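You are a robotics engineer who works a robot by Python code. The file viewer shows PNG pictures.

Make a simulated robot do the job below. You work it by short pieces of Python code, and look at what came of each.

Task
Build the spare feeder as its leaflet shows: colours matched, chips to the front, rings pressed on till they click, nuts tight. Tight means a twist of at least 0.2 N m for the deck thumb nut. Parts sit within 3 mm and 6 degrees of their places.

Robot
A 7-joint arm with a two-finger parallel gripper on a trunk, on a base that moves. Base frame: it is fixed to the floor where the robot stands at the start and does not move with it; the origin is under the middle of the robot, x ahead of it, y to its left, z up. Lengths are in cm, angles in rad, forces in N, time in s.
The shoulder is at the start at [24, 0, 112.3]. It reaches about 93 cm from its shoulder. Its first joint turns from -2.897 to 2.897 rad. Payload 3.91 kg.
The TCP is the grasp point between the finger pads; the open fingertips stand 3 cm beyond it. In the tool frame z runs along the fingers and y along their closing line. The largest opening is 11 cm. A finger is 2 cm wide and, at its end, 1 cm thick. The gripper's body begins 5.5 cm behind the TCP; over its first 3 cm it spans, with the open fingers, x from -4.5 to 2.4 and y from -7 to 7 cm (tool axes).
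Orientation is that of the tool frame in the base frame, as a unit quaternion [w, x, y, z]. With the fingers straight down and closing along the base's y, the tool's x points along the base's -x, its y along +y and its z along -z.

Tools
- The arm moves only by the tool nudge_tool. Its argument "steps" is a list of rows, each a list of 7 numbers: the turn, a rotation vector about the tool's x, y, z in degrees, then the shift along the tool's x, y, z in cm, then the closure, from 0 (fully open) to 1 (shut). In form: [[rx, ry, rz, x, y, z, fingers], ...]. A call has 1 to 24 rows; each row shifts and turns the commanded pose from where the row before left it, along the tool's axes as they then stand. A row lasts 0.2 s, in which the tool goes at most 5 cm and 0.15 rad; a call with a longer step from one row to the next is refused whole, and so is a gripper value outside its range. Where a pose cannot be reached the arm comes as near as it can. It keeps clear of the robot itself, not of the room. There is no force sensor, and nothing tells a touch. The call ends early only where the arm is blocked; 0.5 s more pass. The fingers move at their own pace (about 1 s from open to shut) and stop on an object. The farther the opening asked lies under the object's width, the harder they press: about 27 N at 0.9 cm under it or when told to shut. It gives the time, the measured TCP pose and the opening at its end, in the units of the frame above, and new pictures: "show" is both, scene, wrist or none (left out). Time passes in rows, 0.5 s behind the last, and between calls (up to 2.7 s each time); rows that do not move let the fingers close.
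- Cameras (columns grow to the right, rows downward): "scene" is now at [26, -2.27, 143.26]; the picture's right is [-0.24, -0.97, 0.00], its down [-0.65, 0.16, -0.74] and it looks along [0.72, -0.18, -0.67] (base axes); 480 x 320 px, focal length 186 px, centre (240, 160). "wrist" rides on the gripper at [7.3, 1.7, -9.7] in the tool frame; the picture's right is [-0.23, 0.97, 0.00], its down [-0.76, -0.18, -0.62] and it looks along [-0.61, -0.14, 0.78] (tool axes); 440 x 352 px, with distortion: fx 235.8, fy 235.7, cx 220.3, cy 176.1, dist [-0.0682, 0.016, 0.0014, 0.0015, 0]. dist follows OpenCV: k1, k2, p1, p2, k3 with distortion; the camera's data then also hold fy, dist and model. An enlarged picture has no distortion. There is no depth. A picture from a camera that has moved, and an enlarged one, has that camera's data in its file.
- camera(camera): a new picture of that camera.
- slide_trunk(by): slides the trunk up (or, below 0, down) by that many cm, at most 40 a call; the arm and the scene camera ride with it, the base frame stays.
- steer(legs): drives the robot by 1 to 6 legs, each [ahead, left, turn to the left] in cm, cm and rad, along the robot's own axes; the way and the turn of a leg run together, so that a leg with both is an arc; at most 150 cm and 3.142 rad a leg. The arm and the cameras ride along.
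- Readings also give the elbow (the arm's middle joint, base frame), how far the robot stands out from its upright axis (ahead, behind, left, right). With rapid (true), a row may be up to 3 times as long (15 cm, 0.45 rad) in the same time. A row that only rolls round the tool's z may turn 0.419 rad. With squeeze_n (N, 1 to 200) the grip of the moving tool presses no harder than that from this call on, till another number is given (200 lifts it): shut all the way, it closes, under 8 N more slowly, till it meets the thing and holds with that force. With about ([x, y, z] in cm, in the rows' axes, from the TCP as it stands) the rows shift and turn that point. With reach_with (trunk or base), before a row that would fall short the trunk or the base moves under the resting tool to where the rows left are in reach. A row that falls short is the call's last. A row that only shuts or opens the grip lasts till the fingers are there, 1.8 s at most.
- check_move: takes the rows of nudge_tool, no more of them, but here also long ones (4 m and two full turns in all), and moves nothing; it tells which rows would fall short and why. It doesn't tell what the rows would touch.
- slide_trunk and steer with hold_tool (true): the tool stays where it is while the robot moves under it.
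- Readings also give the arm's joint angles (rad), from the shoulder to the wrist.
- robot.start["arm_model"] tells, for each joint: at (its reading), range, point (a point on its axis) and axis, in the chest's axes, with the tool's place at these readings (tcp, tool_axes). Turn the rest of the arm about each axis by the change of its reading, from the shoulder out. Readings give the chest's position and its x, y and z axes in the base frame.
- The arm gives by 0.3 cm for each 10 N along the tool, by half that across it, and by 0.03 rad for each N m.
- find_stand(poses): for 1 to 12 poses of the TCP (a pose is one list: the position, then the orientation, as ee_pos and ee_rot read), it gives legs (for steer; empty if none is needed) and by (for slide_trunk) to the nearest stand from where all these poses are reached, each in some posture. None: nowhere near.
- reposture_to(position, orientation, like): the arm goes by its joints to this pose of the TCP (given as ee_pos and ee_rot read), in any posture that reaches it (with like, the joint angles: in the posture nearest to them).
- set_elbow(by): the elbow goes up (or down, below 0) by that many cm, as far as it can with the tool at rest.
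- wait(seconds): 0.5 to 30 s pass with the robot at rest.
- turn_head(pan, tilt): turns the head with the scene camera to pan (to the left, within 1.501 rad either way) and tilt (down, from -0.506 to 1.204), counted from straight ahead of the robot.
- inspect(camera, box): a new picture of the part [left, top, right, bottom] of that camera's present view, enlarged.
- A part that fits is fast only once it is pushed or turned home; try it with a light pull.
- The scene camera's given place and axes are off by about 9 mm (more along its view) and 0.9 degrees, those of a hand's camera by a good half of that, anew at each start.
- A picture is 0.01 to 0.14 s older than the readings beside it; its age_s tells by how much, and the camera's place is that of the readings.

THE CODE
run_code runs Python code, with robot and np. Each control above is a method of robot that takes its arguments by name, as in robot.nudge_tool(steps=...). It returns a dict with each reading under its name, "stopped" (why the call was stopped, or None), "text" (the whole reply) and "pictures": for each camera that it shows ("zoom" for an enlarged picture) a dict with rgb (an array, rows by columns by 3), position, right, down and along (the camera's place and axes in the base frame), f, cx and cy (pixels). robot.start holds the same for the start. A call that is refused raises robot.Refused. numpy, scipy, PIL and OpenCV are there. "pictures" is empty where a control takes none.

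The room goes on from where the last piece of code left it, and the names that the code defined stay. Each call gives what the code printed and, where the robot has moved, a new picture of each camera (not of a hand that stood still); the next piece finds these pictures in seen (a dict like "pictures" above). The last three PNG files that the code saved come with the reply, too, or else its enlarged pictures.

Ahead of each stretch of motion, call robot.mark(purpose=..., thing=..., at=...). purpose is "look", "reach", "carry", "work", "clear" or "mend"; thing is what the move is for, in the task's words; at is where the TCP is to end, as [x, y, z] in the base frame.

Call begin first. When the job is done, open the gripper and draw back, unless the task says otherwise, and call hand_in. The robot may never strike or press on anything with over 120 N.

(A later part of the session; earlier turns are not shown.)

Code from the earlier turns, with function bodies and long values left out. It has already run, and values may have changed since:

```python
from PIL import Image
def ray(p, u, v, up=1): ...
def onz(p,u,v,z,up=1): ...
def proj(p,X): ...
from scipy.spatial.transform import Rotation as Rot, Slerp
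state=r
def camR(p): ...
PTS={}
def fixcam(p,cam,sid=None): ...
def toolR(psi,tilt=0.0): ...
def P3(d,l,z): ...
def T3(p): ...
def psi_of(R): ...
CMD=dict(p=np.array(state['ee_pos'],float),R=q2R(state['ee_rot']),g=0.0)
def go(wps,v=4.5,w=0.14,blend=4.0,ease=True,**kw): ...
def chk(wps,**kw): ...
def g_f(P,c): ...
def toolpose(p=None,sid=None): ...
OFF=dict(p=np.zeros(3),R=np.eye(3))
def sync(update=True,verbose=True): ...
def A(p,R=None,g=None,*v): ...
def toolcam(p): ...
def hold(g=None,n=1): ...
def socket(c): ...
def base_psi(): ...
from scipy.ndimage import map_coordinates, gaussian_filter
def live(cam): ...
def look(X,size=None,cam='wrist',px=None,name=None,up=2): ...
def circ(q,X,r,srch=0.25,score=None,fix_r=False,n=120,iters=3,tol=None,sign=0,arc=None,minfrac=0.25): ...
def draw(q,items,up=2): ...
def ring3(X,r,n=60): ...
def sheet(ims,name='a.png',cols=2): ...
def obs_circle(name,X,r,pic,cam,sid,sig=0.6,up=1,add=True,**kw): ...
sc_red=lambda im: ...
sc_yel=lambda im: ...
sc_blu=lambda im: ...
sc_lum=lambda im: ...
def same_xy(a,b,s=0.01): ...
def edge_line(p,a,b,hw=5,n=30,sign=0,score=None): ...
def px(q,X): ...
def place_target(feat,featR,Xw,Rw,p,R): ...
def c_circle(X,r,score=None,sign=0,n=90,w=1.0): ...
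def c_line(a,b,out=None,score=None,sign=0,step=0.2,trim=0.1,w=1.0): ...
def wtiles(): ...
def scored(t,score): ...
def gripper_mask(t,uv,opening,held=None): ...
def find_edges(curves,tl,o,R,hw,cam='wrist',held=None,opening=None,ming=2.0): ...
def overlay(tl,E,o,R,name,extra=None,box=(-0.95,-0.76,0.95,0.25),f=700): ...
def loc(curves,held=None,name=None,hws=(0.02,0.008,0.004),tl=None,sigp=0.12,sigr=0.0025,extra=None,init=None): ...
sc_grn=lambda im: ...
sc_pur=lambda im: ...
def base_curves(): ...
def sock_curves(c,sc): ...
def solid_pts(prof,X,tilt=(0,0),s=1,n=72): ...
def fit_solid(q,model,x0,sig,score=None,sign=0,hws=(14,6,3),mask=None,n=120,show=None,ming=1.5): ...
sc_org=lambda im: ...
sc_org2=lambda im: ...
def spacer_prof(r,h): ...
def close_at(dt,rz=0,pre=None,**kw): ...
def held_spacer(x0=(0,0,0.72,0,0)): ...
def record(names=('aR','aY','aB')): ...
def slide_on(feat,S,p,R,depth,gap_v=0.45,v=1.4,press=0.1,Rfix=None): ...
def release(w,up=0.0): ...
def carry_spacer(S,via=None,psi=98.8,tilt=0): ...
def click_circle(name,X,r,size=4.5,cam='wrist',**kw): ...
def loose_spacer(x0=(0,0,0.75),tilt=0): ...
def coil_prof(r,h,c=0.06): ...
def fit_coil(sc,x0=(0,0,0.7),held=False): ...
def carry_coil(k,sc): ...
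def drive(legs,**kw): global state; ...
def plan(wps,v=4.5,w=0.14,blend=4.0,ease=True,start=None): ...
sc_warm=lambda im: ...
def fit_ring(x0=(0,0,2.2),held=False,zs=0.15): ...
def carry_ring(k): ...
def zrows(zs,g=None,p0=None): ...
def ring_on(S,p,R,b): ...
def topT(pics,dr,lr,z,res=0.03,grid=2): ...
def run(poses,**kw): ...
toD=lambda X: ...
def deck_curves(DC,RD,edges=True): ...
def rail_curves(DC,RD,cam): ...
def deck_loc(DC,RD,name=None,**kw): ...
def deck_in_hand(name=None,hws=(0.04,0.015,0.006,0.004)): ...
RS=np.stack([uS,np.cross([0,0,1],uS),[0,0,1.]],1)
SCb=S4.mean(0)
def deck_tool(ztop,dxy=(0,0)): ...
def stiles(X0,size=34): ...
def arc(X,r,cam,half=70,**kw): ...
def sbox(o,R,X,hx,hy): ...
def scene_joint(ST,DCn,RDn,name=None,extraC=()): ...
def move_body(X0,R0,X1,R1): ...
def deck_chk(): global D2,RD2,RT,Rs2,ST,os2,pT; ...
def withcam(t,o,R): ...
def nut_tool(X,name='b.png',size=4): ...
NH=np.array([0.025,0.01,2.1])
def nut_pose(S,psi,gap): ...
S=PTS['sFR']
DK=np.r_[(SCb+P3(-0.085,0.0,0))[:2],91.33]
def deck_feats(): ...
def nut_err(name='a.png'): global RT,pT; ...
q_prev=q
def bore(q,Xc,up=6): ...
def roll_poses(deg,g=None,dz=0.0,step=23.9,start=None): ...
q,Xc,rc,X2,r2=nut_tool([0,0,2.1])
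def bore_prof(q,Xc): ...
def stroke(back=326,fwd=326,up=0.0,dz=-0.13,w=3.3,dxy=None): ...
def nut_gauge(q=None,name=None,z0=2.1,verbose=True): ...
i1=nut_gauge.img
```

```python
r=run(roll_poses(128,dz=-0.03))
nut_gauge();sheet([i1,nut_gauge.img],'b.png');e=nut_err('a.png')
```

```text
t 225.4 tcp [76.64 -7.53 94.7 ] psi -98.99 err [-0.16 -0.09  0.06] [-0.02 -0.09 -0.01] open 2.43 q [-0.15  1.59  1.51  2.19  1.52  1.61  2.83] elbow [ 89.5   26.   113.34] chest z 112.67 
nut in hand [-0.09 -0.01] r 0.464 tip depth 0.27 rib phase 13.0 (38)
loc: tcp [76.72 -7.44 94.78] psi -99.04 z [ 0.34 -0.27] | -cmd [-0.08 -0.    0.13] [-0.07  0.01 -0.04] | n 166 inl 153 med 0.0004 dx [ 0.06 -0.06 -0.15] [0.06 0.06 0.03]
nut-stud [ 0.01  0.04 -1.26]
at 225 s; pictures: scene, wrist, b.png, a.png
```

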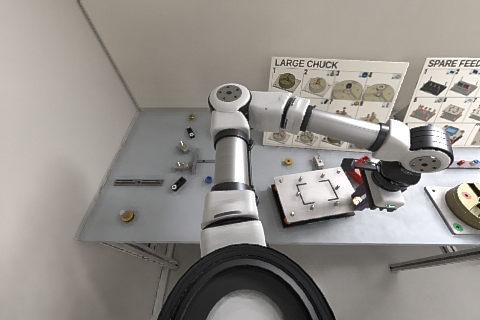

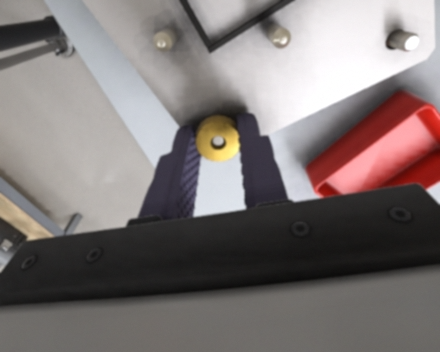

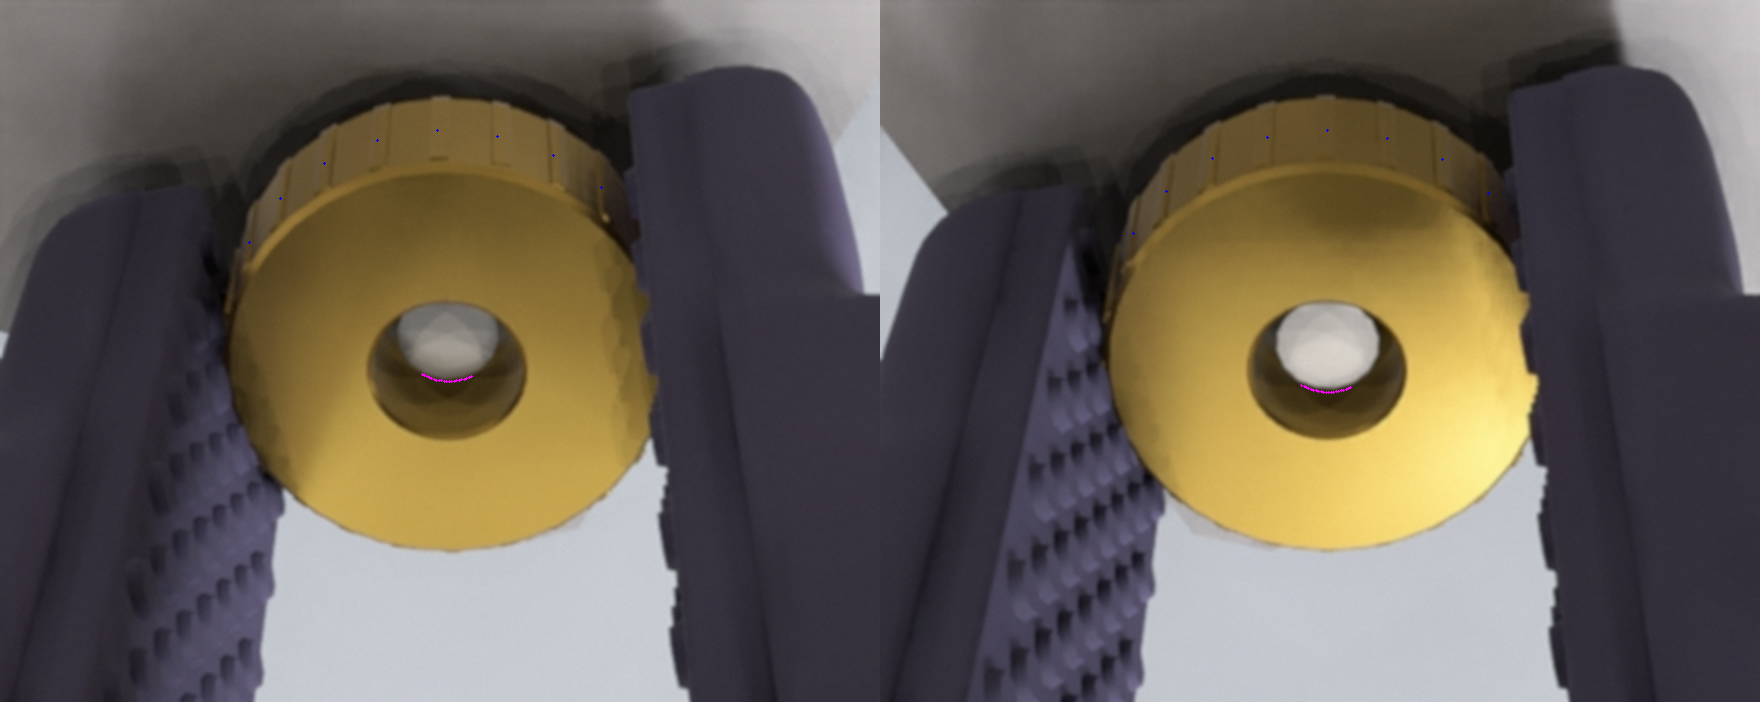

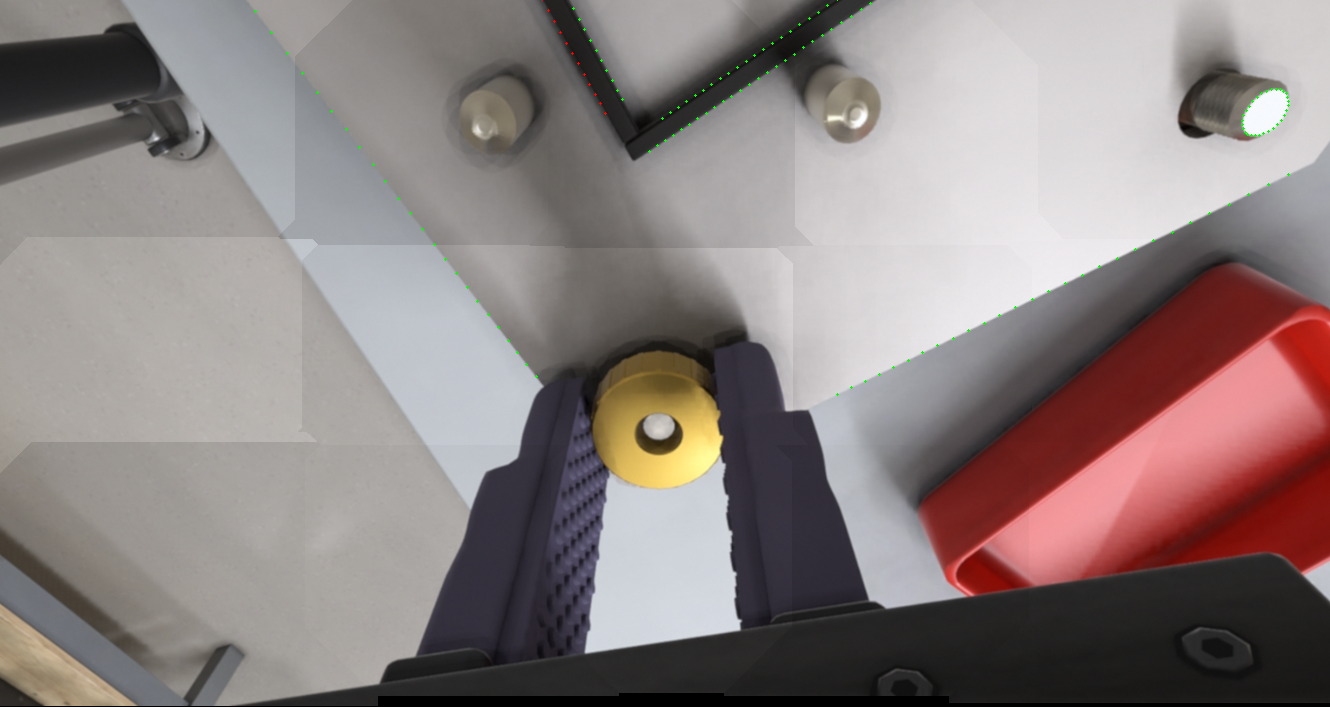

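```python
s=stroke(back=328,up=0.06)
g0=nut_gauge();i1=nut_gauge.img
r=run(roll_poses(142,dz=-0.04))
nut_gauge();sheet([i1,nut_gauge.img],'b.png')
```

```text
t 229.9 tcp [76.62 -7.58 94.71] psi -131.13 err [-0.18 -0.14  0.01] [0.12 0.09 0.13] open 2.44 q [-0.15  1.85  1.63  2.19  1.38  1.37 -2.86] elbow [ 88.34  25.93 121.86] chest z 112.28 
nut in hand [-0.03 -0.01] r 0.464 tip depth 0.27 rib phase 10.4 (45)
t 231.7 tcp [76.74 -7.54 94.67] psi 87.35 err [-0.05 -0.1   0.01] [-0.2   0.2  -0.35] open 2.44 q [-0.16  1.71  1.56  2.19  1.46  1.5  -0.41] elbow [ 89.68  26.74 117.28] chest z 112.26 
nut in hand [ 0.01 -0.01] r 0.435 tip depth 0.20 rib phase 11.0 (69)
at 232 s; pictures: scene, wrist, b.png
```

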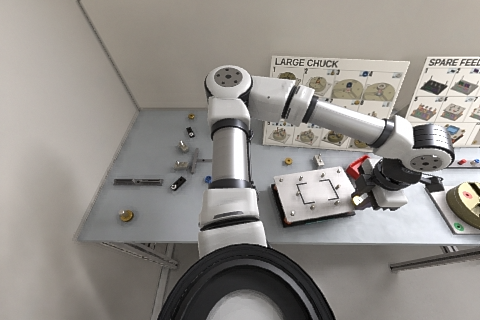

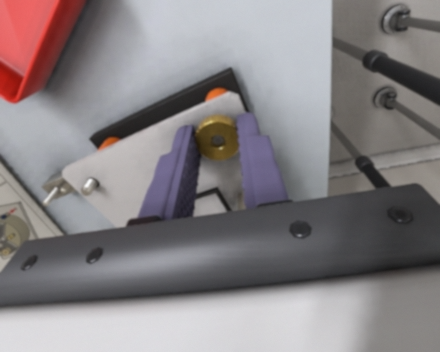

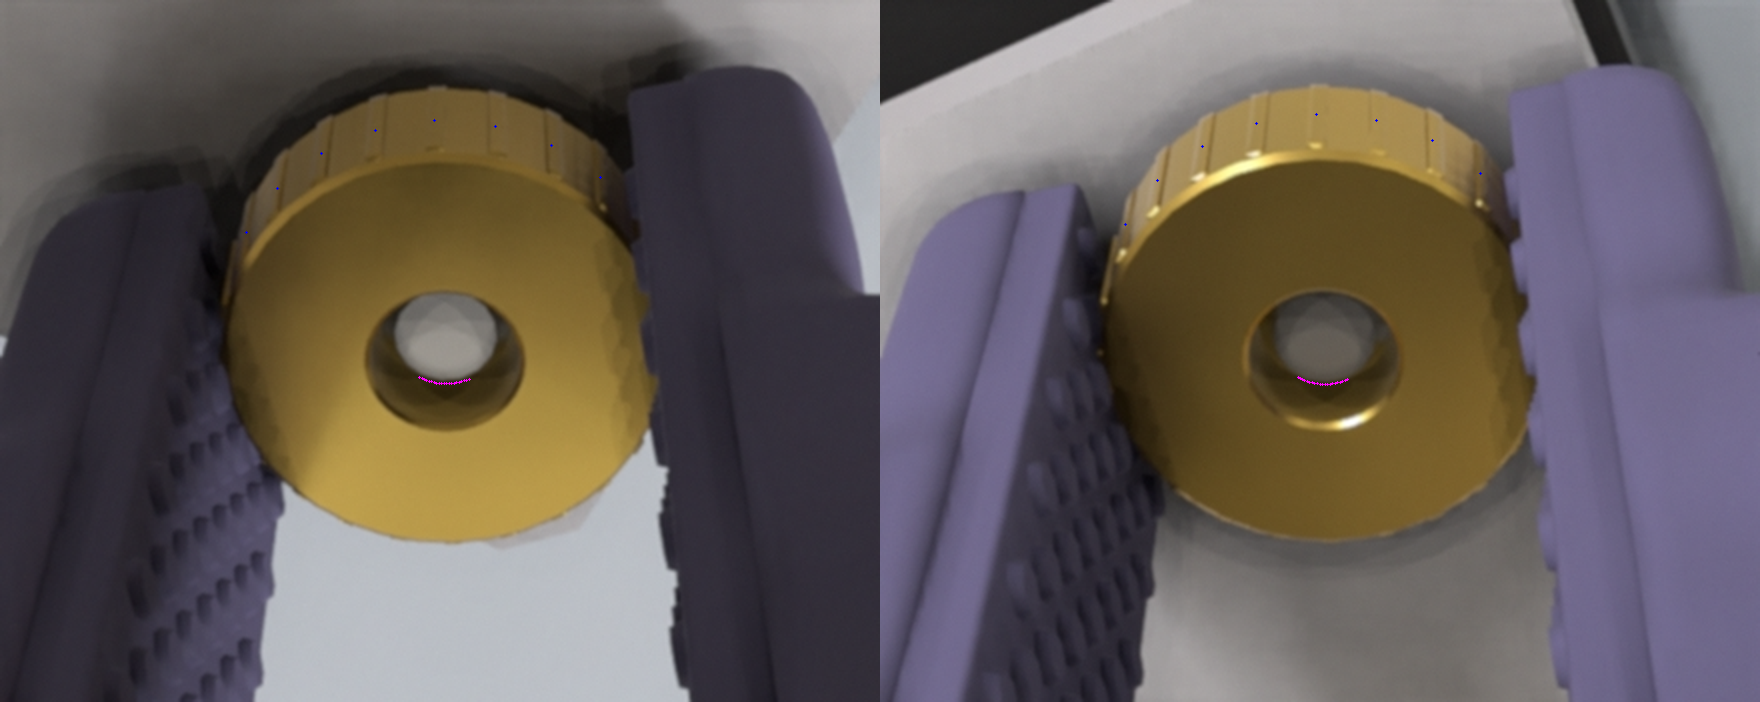

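```python
i1=nut_gauge.img
r=run(roll_poses(22.5,step=12))
nut_gauge();sheet([i1,nut_gauge.img],'b.png')
```

```text
t 232.7 tcp [76.78 -7.52 94.68] psi 64.54 err [-0.02 -0.08  0.02] [-0.19  0.06 -0.04] open 2.51 q [-0.16  1.7   1.55  2.19  1.46  1.51 -0.02] elbow [ 89.17  26.37 116.7 ] chest z 112.26 
nut in hand [ 0.06 -0.01] r 0.436 tip depth 0.20 rib phase 13.6 (75)
at 233 s; pictures: scene, wrist, b.png
```

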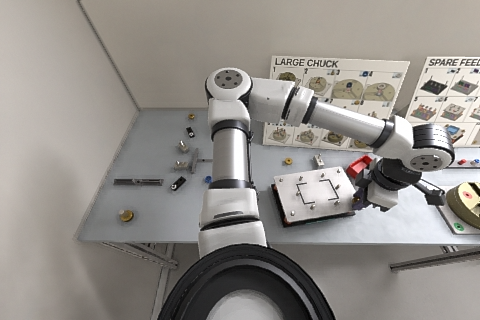

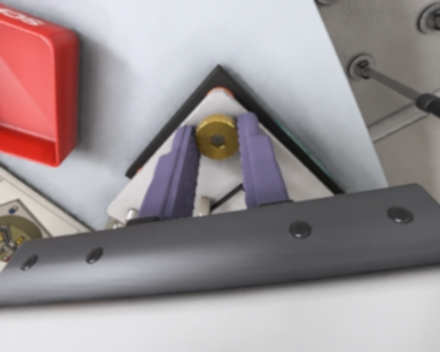

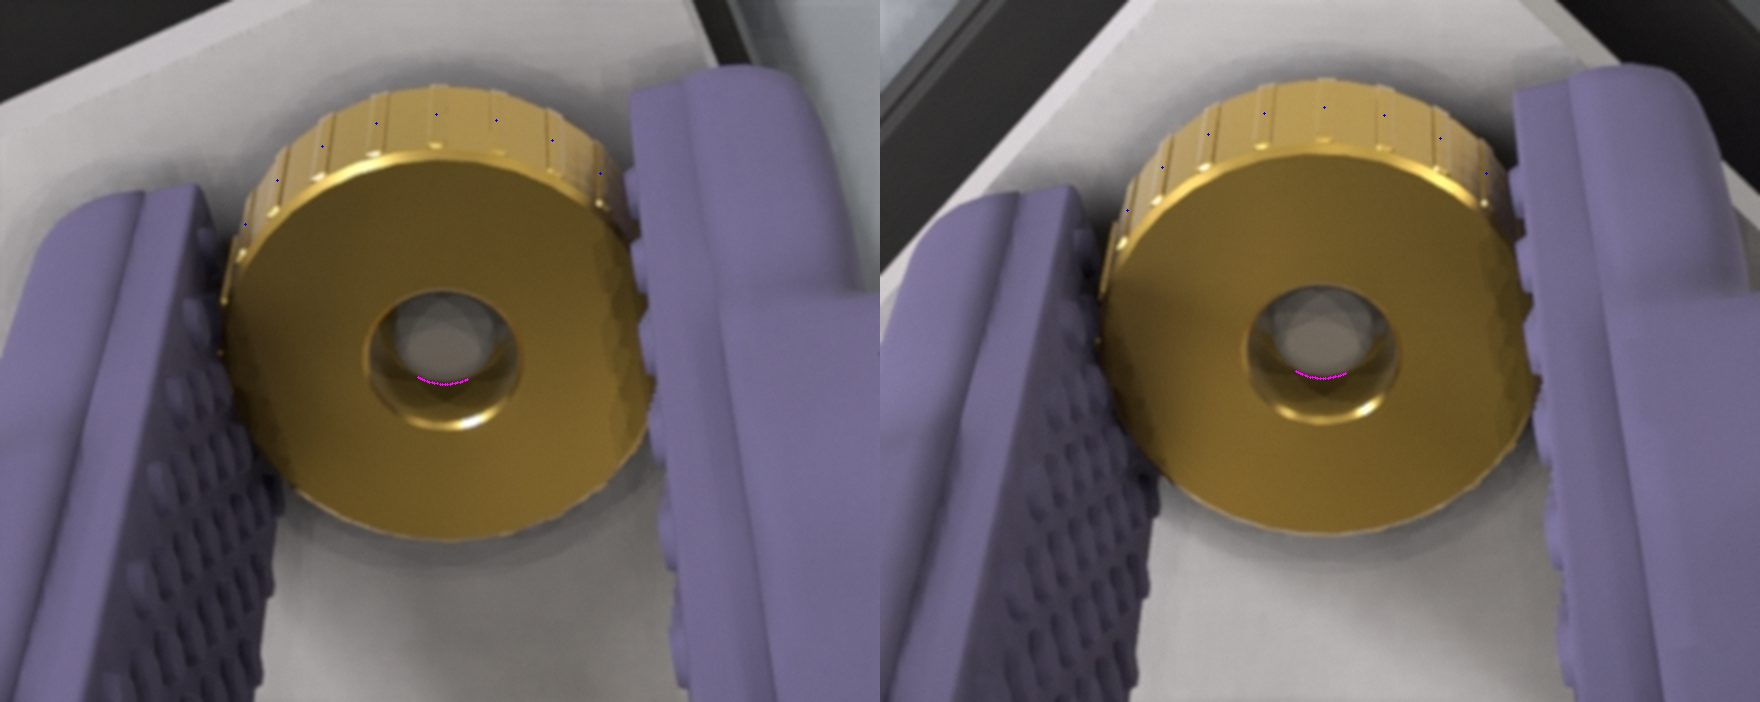

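```python
def wphase(name=None):
    Xc,dep,ph=nut_gauge(name=name);p,R=toolpose();w=(ph-psi_of(R))%15;print('   world rib phase %.1f'%w,'psi %.2f cmd %.2f'%(psi_of(R),psi_of(CMD['R'])),'open',state['opening']);return w
wphase();i1=nut_gauge.img
r=run(roll_poses(37.5,step=12))
wphase();sheet([i1,nut_gauge.img],'b.png')
```

```text
nut in hand [ 0.05 -0.01] r 0.436 tip depth 0.20 rib phase 13.5 (69)
   world rib phase 9.0 psi 64.53 cmd 64.50 open 2.51
t 233.8 tcp [76.74 -7.57 94.67] psi 27.04 err [-0.05 -0.14  0.01] [ 0.13  0.02 -0.04] open 2.51 q [-0.15  1.66  1.54  2.19  1.49  1.54  0.63] elbow [ 89.62  26.38 115.5 ] chest z 112.41 
nut in hand [-0.01 -0.01] r 0.437 tip depth 0.20 rib phase 6.7 (51)
   world rib phase 9.6 psi 27.11 cmd 27.00 open 2.51
at 234 s; pictures: scene, wrist, b.png
```

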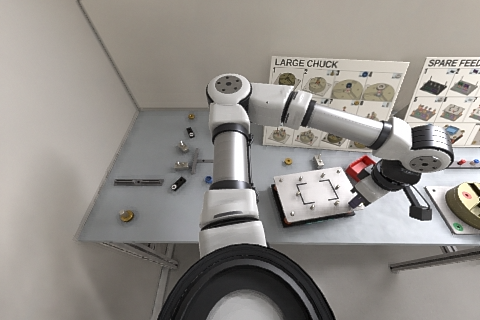

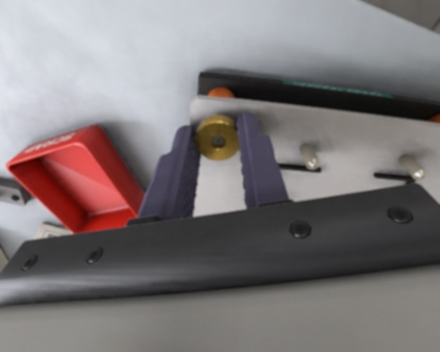

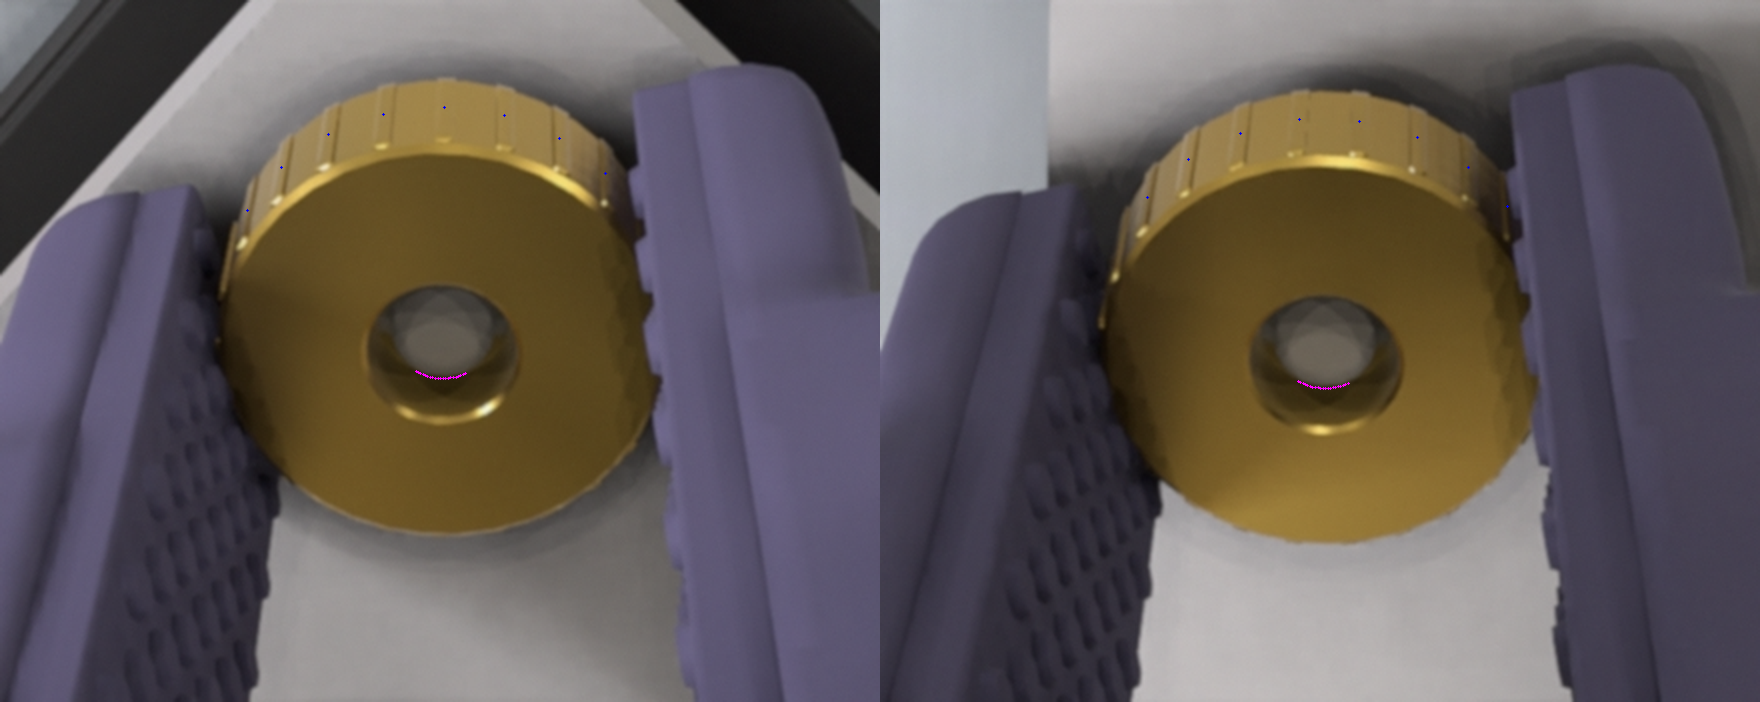

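```python
FREE=['sFL','sBL','sBR']
def feats2():
    C=deck_feats();cam=fixcam(wtiles()[0],'wrist')['position'];c=RS.T@(cam-DK);W=lambda u,v,z=0:DK+RS@np.array([u,v,z])
    for s in(1,-1):
        if c[1]*s>=6.9:C.append(c_line(W(-10.3,6.98*s,-0.7),W(10.3,6.98*s,-0.7),out=RS[:,1]*s,step=0.3,w=0.6))
    return C
tlA=wtiles();qA=state['joint angles'];pA,RA=loc(feats2(),name='a.png')
robot.mark(purpose='clear',thing='deck thumb nut',at=[float(x) for x in CMD['p']+[0,0,3.5]])
release(4.2)
tlB=wtiles();pB,RB=loc(feats2(),name='c.png');print(qA,state['joint angles'])
print('spring back deg',psi_of(RB)-psi_of(RA),T3(pB-pA))
wphase('b.png')
```

```text
loc: tcp [76.74 -7.49 94.73] psi 27.16 z [ 0.29 -0.31] | -cmd [-0.06 -0.05  0.07] [-0.11  0.06  0.16] | n 103 inl 97 med 0.0004 dx [ 0.01  0.01 -0.05] [-0.01  0.03 -0.05]
t 234.5 tcp [76.65 -7.52 94.72] psi 26.93 err [-0.15 -0.09  0.06] [-0.32 -0.12  0.07] open 4.17 q [-0.15  1.66  1.54  2.19  1.48  1.55  0.63] elbow [ 89.74  26.04 115.75] chest z 112.4 
loc: tcp [76.63 -7.49 94.73] psi 26.98 z [0.36 0.24] | -cmd [-0.17 -0.05  0.07] [ 0.44 -0.01 -0.02] | n 105 inl 105 med 0.0002 dx [ 0.1  -0.07 -0.03] [ 0.02  0.05 -0.02]
[-0.155, 1.658, 1.536, 2.19, 1.489, 1.545, 0.634] [-0.148, 1.66, 1.538, 2.187, 1.484, 1.55, 0.632]
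spring back deg -0.18771835559988403 [-0.11 -0.01 -0.  ]
nut in hand [-0.11 -0.07] r 0.438 tip depth 0.18 rib phase 6.1 (47)
   world rib phase 9.2 psi 26.93 cmd 27.00 open 4.17
at 235 s; pictures: scene, wrist, a.png, c.png, b.png
```

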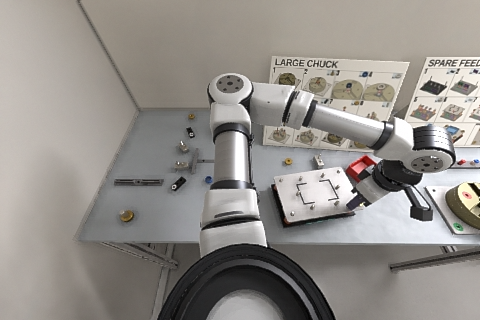

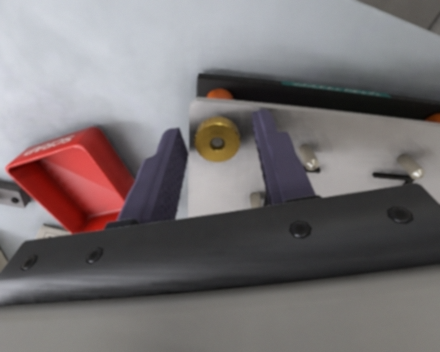

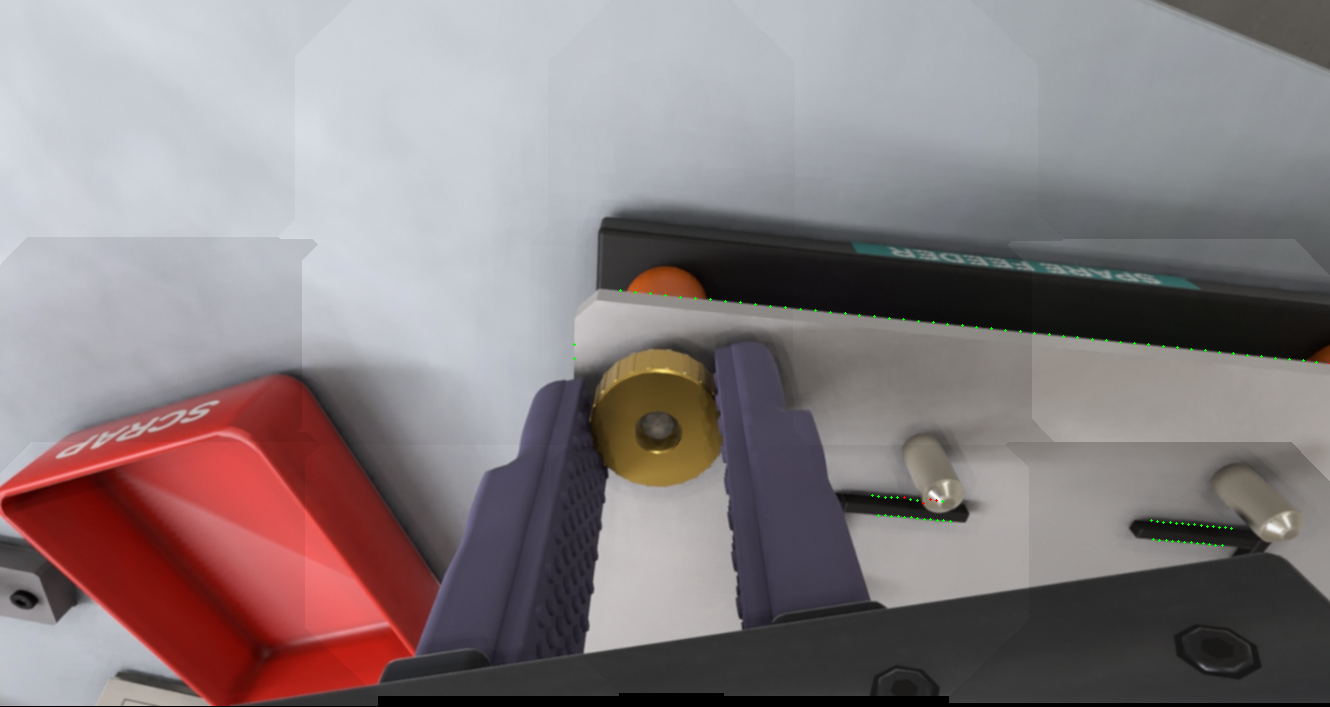

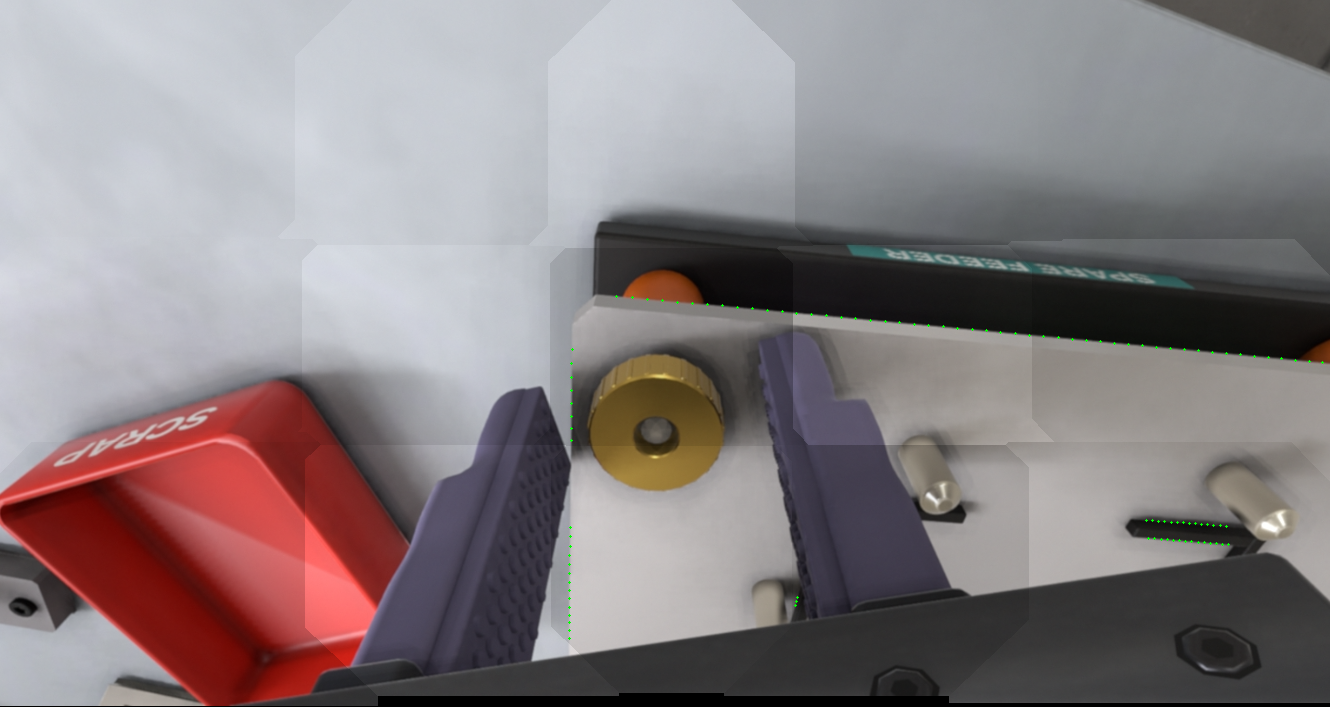

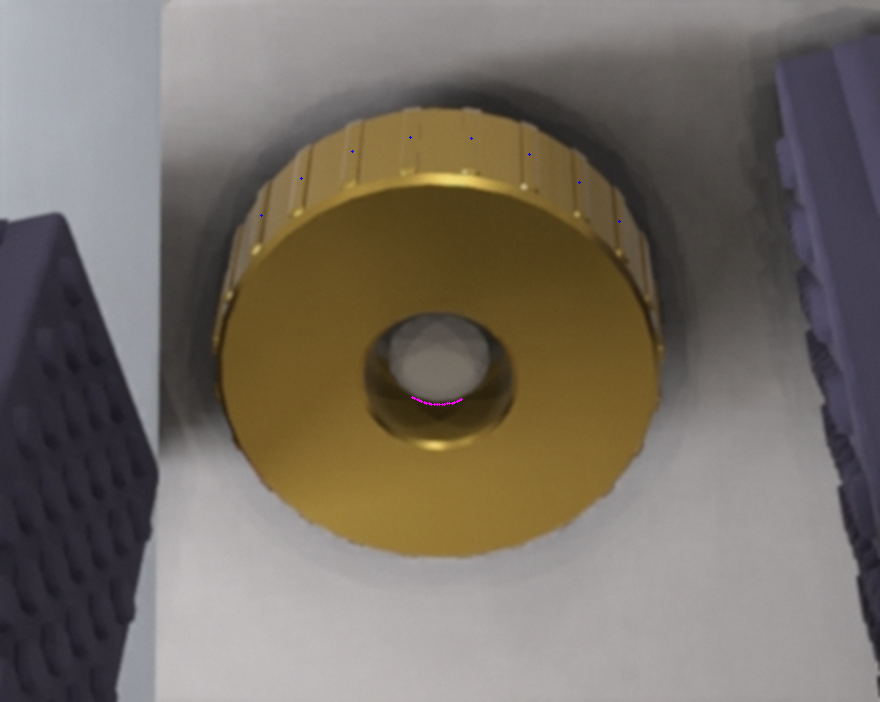

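```python
p=fixcam(live('scene'),'scene');p=withcam(p,np.array(p['position']),camR(p))
bl=onz(p,657/2.5,362/2.5,84.95);br=onz(p,941/2.5,380/2.5,84.95);ed=(br-bl)/np.linalg.norm(br-bl)
for b,(u,v) in((bl,(680,141)),(br,(1025,155))):
    o,d=ray(p,u/2.5,v/2.5);t=((b-o)@ed)/(d@ed);X=o+t*d;print(T3(b),T3(X),np.degrees(np.arctan2(np.linalg.norm((X-b)[:2]),X[2]-b[2])))
LB=(bl,br,X)
nrm=np.cross(ed,X-br);nrm/=np.linalg.norm(nrm);nrm*=np.sign(nrm@(np.array(p['position'])-br))
HAND=np.array([[x,y,z] for x in(-4.7,2.4) for y in(-7,7) for z in(-5.5,-12)]+[[x,y,z] for x in(7,11) for y in(-2,5) for z in(-8,-14)]+[[x,y,3.15] for x in(-1,1) for y in(-3.3,3.3)]+[[7*np.cos(a),7*np.sin(a),-24] for a in np.arange(0,6.3,0.8)])
def leaf_gap(ps):return min(((p+HAND@R.T-br)@nrm).min() for p,R,g in ps)
OFF['p']=P3(-0.14,-0.03,0.1);OFF['R']=Rot.from_rotvec(P3(np.radians(0.2),np.radians(0.1),0)).as_matrix()
N=PTS['nutB']
wps=[(CMD['p']+[0,0,4.0],Rot.from_rotvec([0,0,np.radians(10)]).as_matrix()@CMD['R'],None,2.4),A(np.r_[N[:2],98.5],toolR(90),None,3.8),A(np.r_[N[:2],91.4],toolR(108),None,3.0)]
ps=plan(wps,blend=3.0);print(len(ps),'leaflet gap',leaf_gap(ps),leaf_gap([(np.r_[N[:2],88.5],toolR(108),0)]))
for p,R,g in ps:print(T3(p),'%.0f'%psi_of(R))
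chk(wps,blend=3.0)
```

```text
[103.74  15.43  84.95] [115.45  14.25 112.7 ] 22.980395881435143
[ 99.46 -27.06  84.95] [114.25 -28.55 111.13] 29.586185825758278
12 leaflet gap 5.405314972897333 4.144226102234772
[76.8  -7.44 95.8 ] 30
[77.08 -7.21 98.  ] 36
[79.16 -5.55 98.63] 44
[81.78 -3.47 98.59] 51
[84.4  -1.38 98.55] 59
[87.02  0.71 98.51] 67
[89.64  2.8  98.48] 74
[92.26  4.89 98.44] 82
[94.37  6.57 97.75] 90
[95.04  7.1  95.57] 97
[95.04  7.1  92.72] 104
[95.04  7.1  91.3 ] 108
every row is in reach
at 235 s; pictures: scene, wrist
```

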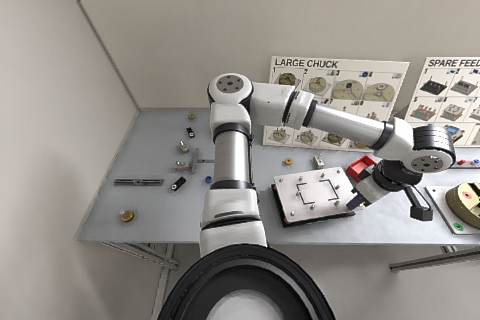

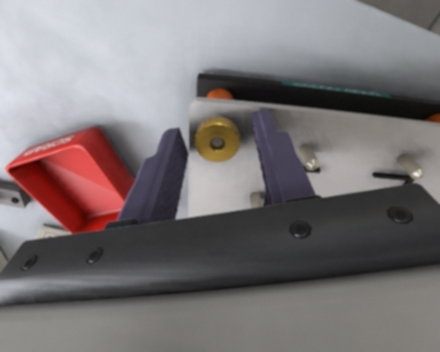

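```python
robot.mark(purpose='reach',thing='deck thumb nut',at=[float(x) for x in np.r_[N[:2],88.5]])
r=go(wps,blend=3.0)
pT,RT=sync(True)
Xg=RT.T@(N-pT);print(Xg)
q,Xc,rc,X2,r2=nut_tool(Xg)
```

```text
t 237.3 tcp [95.01  6.93 91.25] psi 108.26 err [-0.03 -0.17 -0.05] [-0.36 -0.21 -0.26] open 4.17 q [-0.6   1.64  1.63  2.    1.53  1.49 -0.14] elbow [ 85.15  41.79 114.65] chest z 112.48 
cam-tcp [95.1   7.03 91.32] psi 108.32 zaxis(deg) [-0.19  0.02] | minus cmd [ 0.07 -0.07  0.02] [0.22 0.29 0.32]
[-0.1   0.17  4.9 ]
hole [0.   0.02 4.9 ] 0.436 0.80 rim [-0.03  0.02  4.9 ] 1.266 0.74
at 237 s; pictures: scene, wrist, b.png
```

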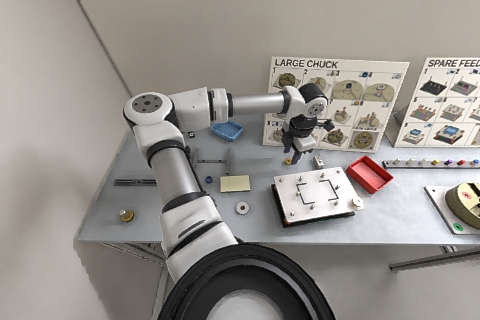

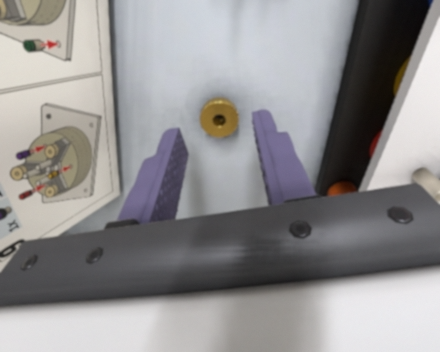

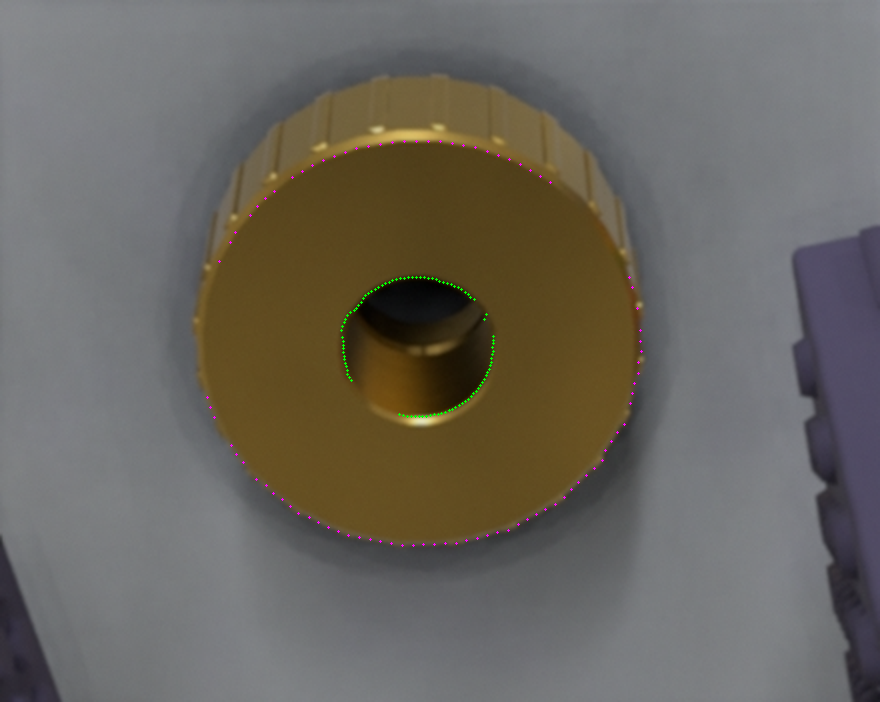

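```python
def nut_to_stud(key,psi0,psi1,Ntop,zlift=98.0,v=3.0):
    global S,e
    S=PTS[key];FREE.remove(key);pS,RSt=nut_pose(S,psi1,0.55)
    robot.mark(purpose='carry',thing='deck thumb nut',at=[float(x) for x in nut_pose(S,psi1,-0.57)[0]])
    return [A(np.r_[Ntop[:2],zlift],toolR(psi0+(psi1-psi0)*0.4),None,3.0),A(pS+[0,0,1.6],toolR(psi1-6),None,v),A(pS,RSt,None,1.2)]
def hover_meas():
    global NH,e
    q,Xc,rc,X2,r2=nut_tool([0,0,2.1]);NH=np.array([X2[0],X2[1],2.1]);e=nut_err()
r=close_at((-0.02,0.02,2.8),0)
assert 2.35<state['opening']<2.56
OFF['p']=P3(-0.03,-0.05,0.15)
wps=nut_to_stud('sBL',108,180,N);ps=plan(wps,blend=3);print(len(ps),leaf_gap(ps))
assert leaf_gap(ps)>3.0
r=go(wps,blend=3)
hover_meas()
```

```text
t 239.3 tcp [94.91  7.15 88.5 ] psi 108.10 err [-0.1   0.05  0.  ] [-0.2  -0.22 -0.1 ] open 2.43 q [-0.6   1.6   1.69  2.    1.59  1.45 -0.14] elbow [ 85.11  41.77 113.36] chest z 112.48 
11 4.691085822524742
t 241.8 tcp [84.   12.34 96.54] psi 179.76 err [-0.16 -0.01  0.1 ] [-0.02 -0.36 -0.09] open 2.43 q [-0.84  1.78  1.51  2.39  1.38  1.45 -1.54] elbow [ 79.62  47.78 120.26] chest z 112.46 
hole [0.08 0.02 2.1 ] 0.458 0.86 rim [0.08 0.01 2.1 ] 1.257 0.73
loc: tcp [84.04 12.37 96.51] psi 179.69 z [ 0.06 -0.41] | -cmd [-0.12  0.02  0.07] [-0.18  0.22  0.02] | n 249 inl 245 med 0.0005 dx [-0.08 -0.04 -0.13] [0.16 0.04 0.08]
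nut-stud [-0.03  0.04  0.48]
at 242 s; pictures: scene, wrist, b.png, a.png
```

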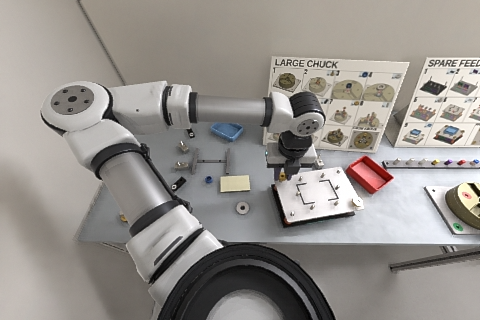

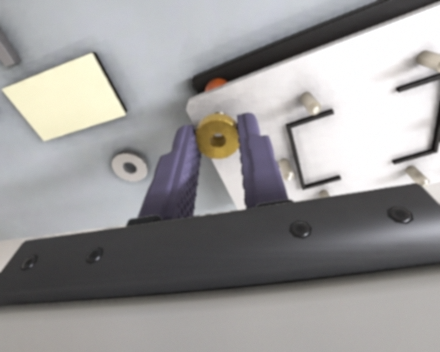

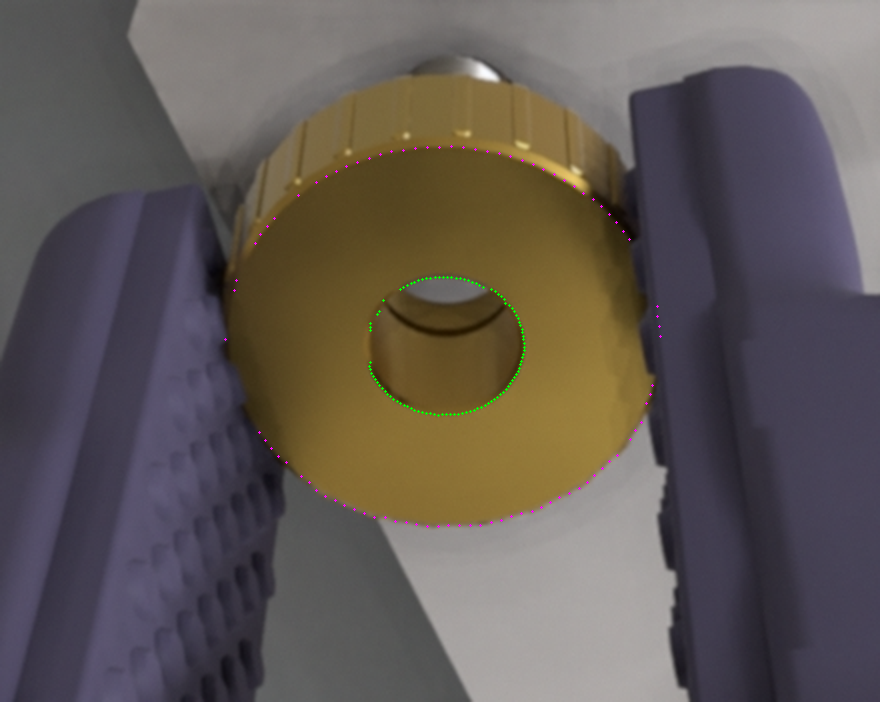

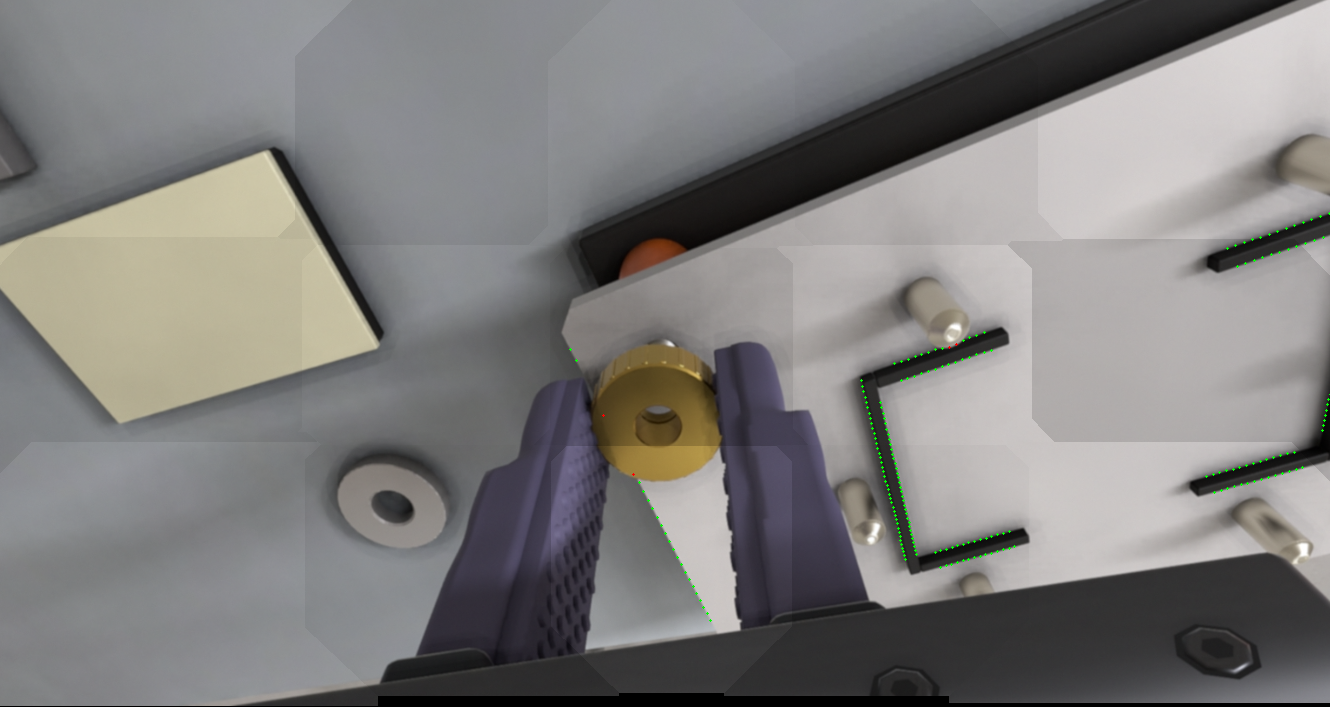

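```python
NPROF=[(1.26,0),(1.31,0.05),(1.31,0.85),(1.26,0.9)]
def scene_nut(name='s.png'):
    z=look(S+[0,0,0.5],4,'scene');q=fixcam(z,'scene')
    Xn=pT+RT@NH;th=np.linspace(0,2*np.pi,48);DD=np.stack([np.cos(th),np.sin(th),0*th],1)
    it=[(proj(q,Xn+1.28*DD)[0],(255,0,255)),(proj(q,Xn+[0,0,-0.9]+1.28*DD)[0],(0,255,0)),(proj(q,S+0.3*DD)[0],(255,0,0)),(proj(q,np.r_[S[:2]+(DK-SCb)[:2],91.33]+0.48*DD)[0],(0,0,255))]+[(proj(q,c['P'])[0],(0,255,255)) for c in rail_curves(DK,RS,q['position'])]
    u,v=px(q,S).astype(int);im=draw(q,it,5);Image.fromarray(im[max(0,v-90)*5:(v+90)*5,max(0,u-90)*5:(u+130)*5]).save(name)
scene_nut()
z=look(S+[0,0,0.5],4,'wrist');q=toolcam(z);th=np.linspace(0,2*np.pi,48);DD=np.stack([np.cos(th),np.sin(th),0*th],1)
Image.fromarray(draw(q,[(proj(q,(np.r_[S[:2],91.33]+0.4*DD-pT)@RT)[0],(255,0,0)),(proj(q,NH+[0,0,0.9]+1.29*DD)[0],(0,255,0)),(proj(q,NH+[0,0,1.4]+0.44*DD)[0],(0,0,255))],2)).save('b.png')
```

```text
at 242 s; pictures: s.png, b.png
```

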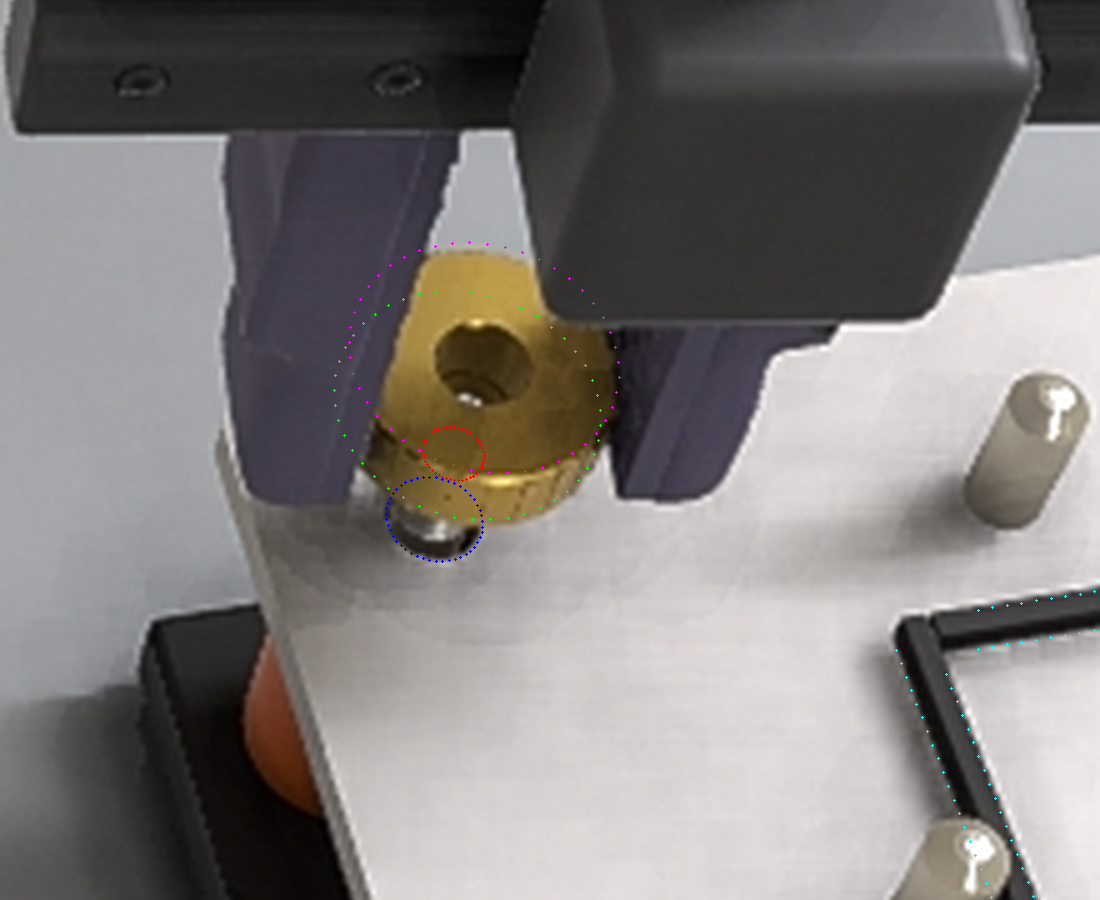

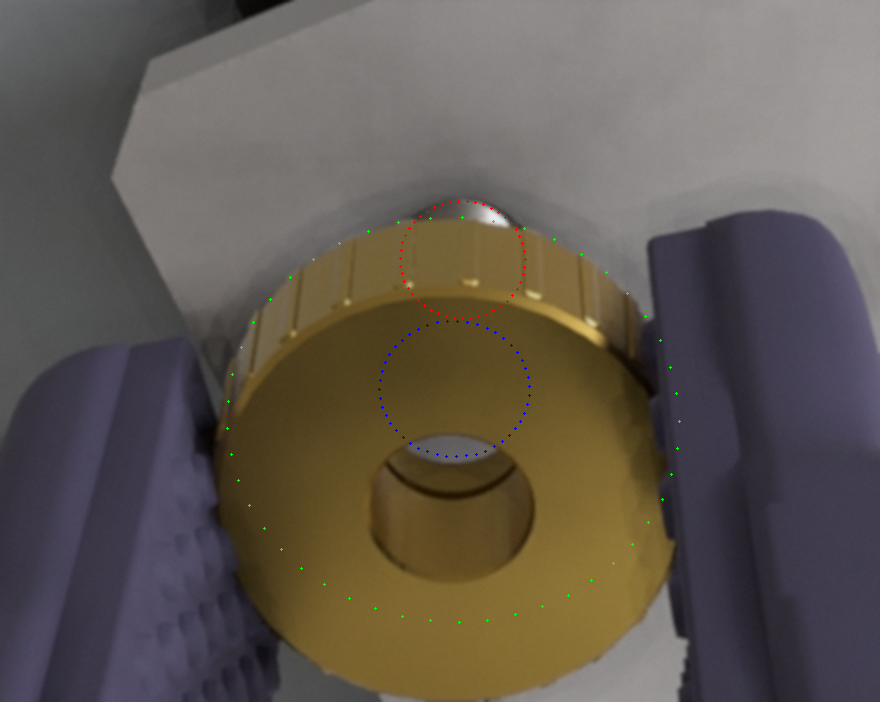

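```python
def seat_nut(e,push=0.28):
    p0=CMD['p']-e
    run([(p0+[0,0,0.15],CMD['R'],1.0)]+[(p0+[0,0,z],CMD['R'],1.0) for z in(-0.1,-0.45,-0.57-push)])
    Xc,dep,ph=nut_gauge(name='b.png');e2=nut_err(None);return dep,e2
def span_fwd():return np.degrees(2.85-state['joint angles'][6])
dep,e2=seat_nut(e+P3(-0.03,0,-0.05));i1=nut_gauge.img
assert e2[2]<-0.4 and 0.6<dep<0.9
robot.mark(purpose='work',thing='deck thumb nut',at=[float(x) for x in nut_pose(S,0,-1.25)[0]])
TOT=span_fwd();r=run(roll_poses(TOT))
wphase();sheet([i1,nut_gauge.img],'b.png');e=nut_err(None);print(TOT)
```

```text
t 242.8 tcp [84.21 12.21 95.5 ] psi 179.65 err [-0.01 -0.1   0.34] [-0.   -0.24  0.02] open 2.43 q [-0.84  1.77  1.54  2.39  1.41  1.44 -1.54] elbow [ 80.14  48.04 119.88] chest z 112.47 
nut in hand [0.09 0.02] r 0.459 tip depth 0.73 rib phase 2.4 (60)
loc: tcp [84.1  12.32 95.35] psi 179.67 z [ 0.06 -0.42] | -cmd [-0.12  0.01  0.18] [-0.19  0.22 -0.01] | n 181 inl 178 med 0.0003 dx [ 0.   -0.09 -0.01] [0.04 0.01 0.07]
nut-stud [ 0.02 -0.01 -0.69]
t 245.6 tcp [84.22 12.12 95.2 ] psi -71.98 err [-0.   -0.19  0.04] [ 0.27 -0.11 -0.16] open 2.43 q [-0.82  1.57  1.45  2.39  1.48  1.65  2.82] elbow [ 80.81  48.19 112.37] chest z 111.94 
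nut in hand [0.09 0.01] r 0.457 tip depth 0.71 rib phase 1.8 (40)
   world rib phase 13.7 psi -71.91 cmd -72.14 open 2.43
loc: tcp [84.16 12.23 95.25] psi -71.84 z [ 0.22 -0.29] | -cmd [-0.06 -0.08  0.09] [-0.07  0.07  0.3 ] | n 117 inl 88 med 0.0006 dx [ 0.09 -0.09 -0.01] [ 0.09  0.04 -0.06]
nut-stud [ 0.01 -0.   -0.79]
251.8149509599968
at 246 s; pictures: scene, wrist, b.png
```

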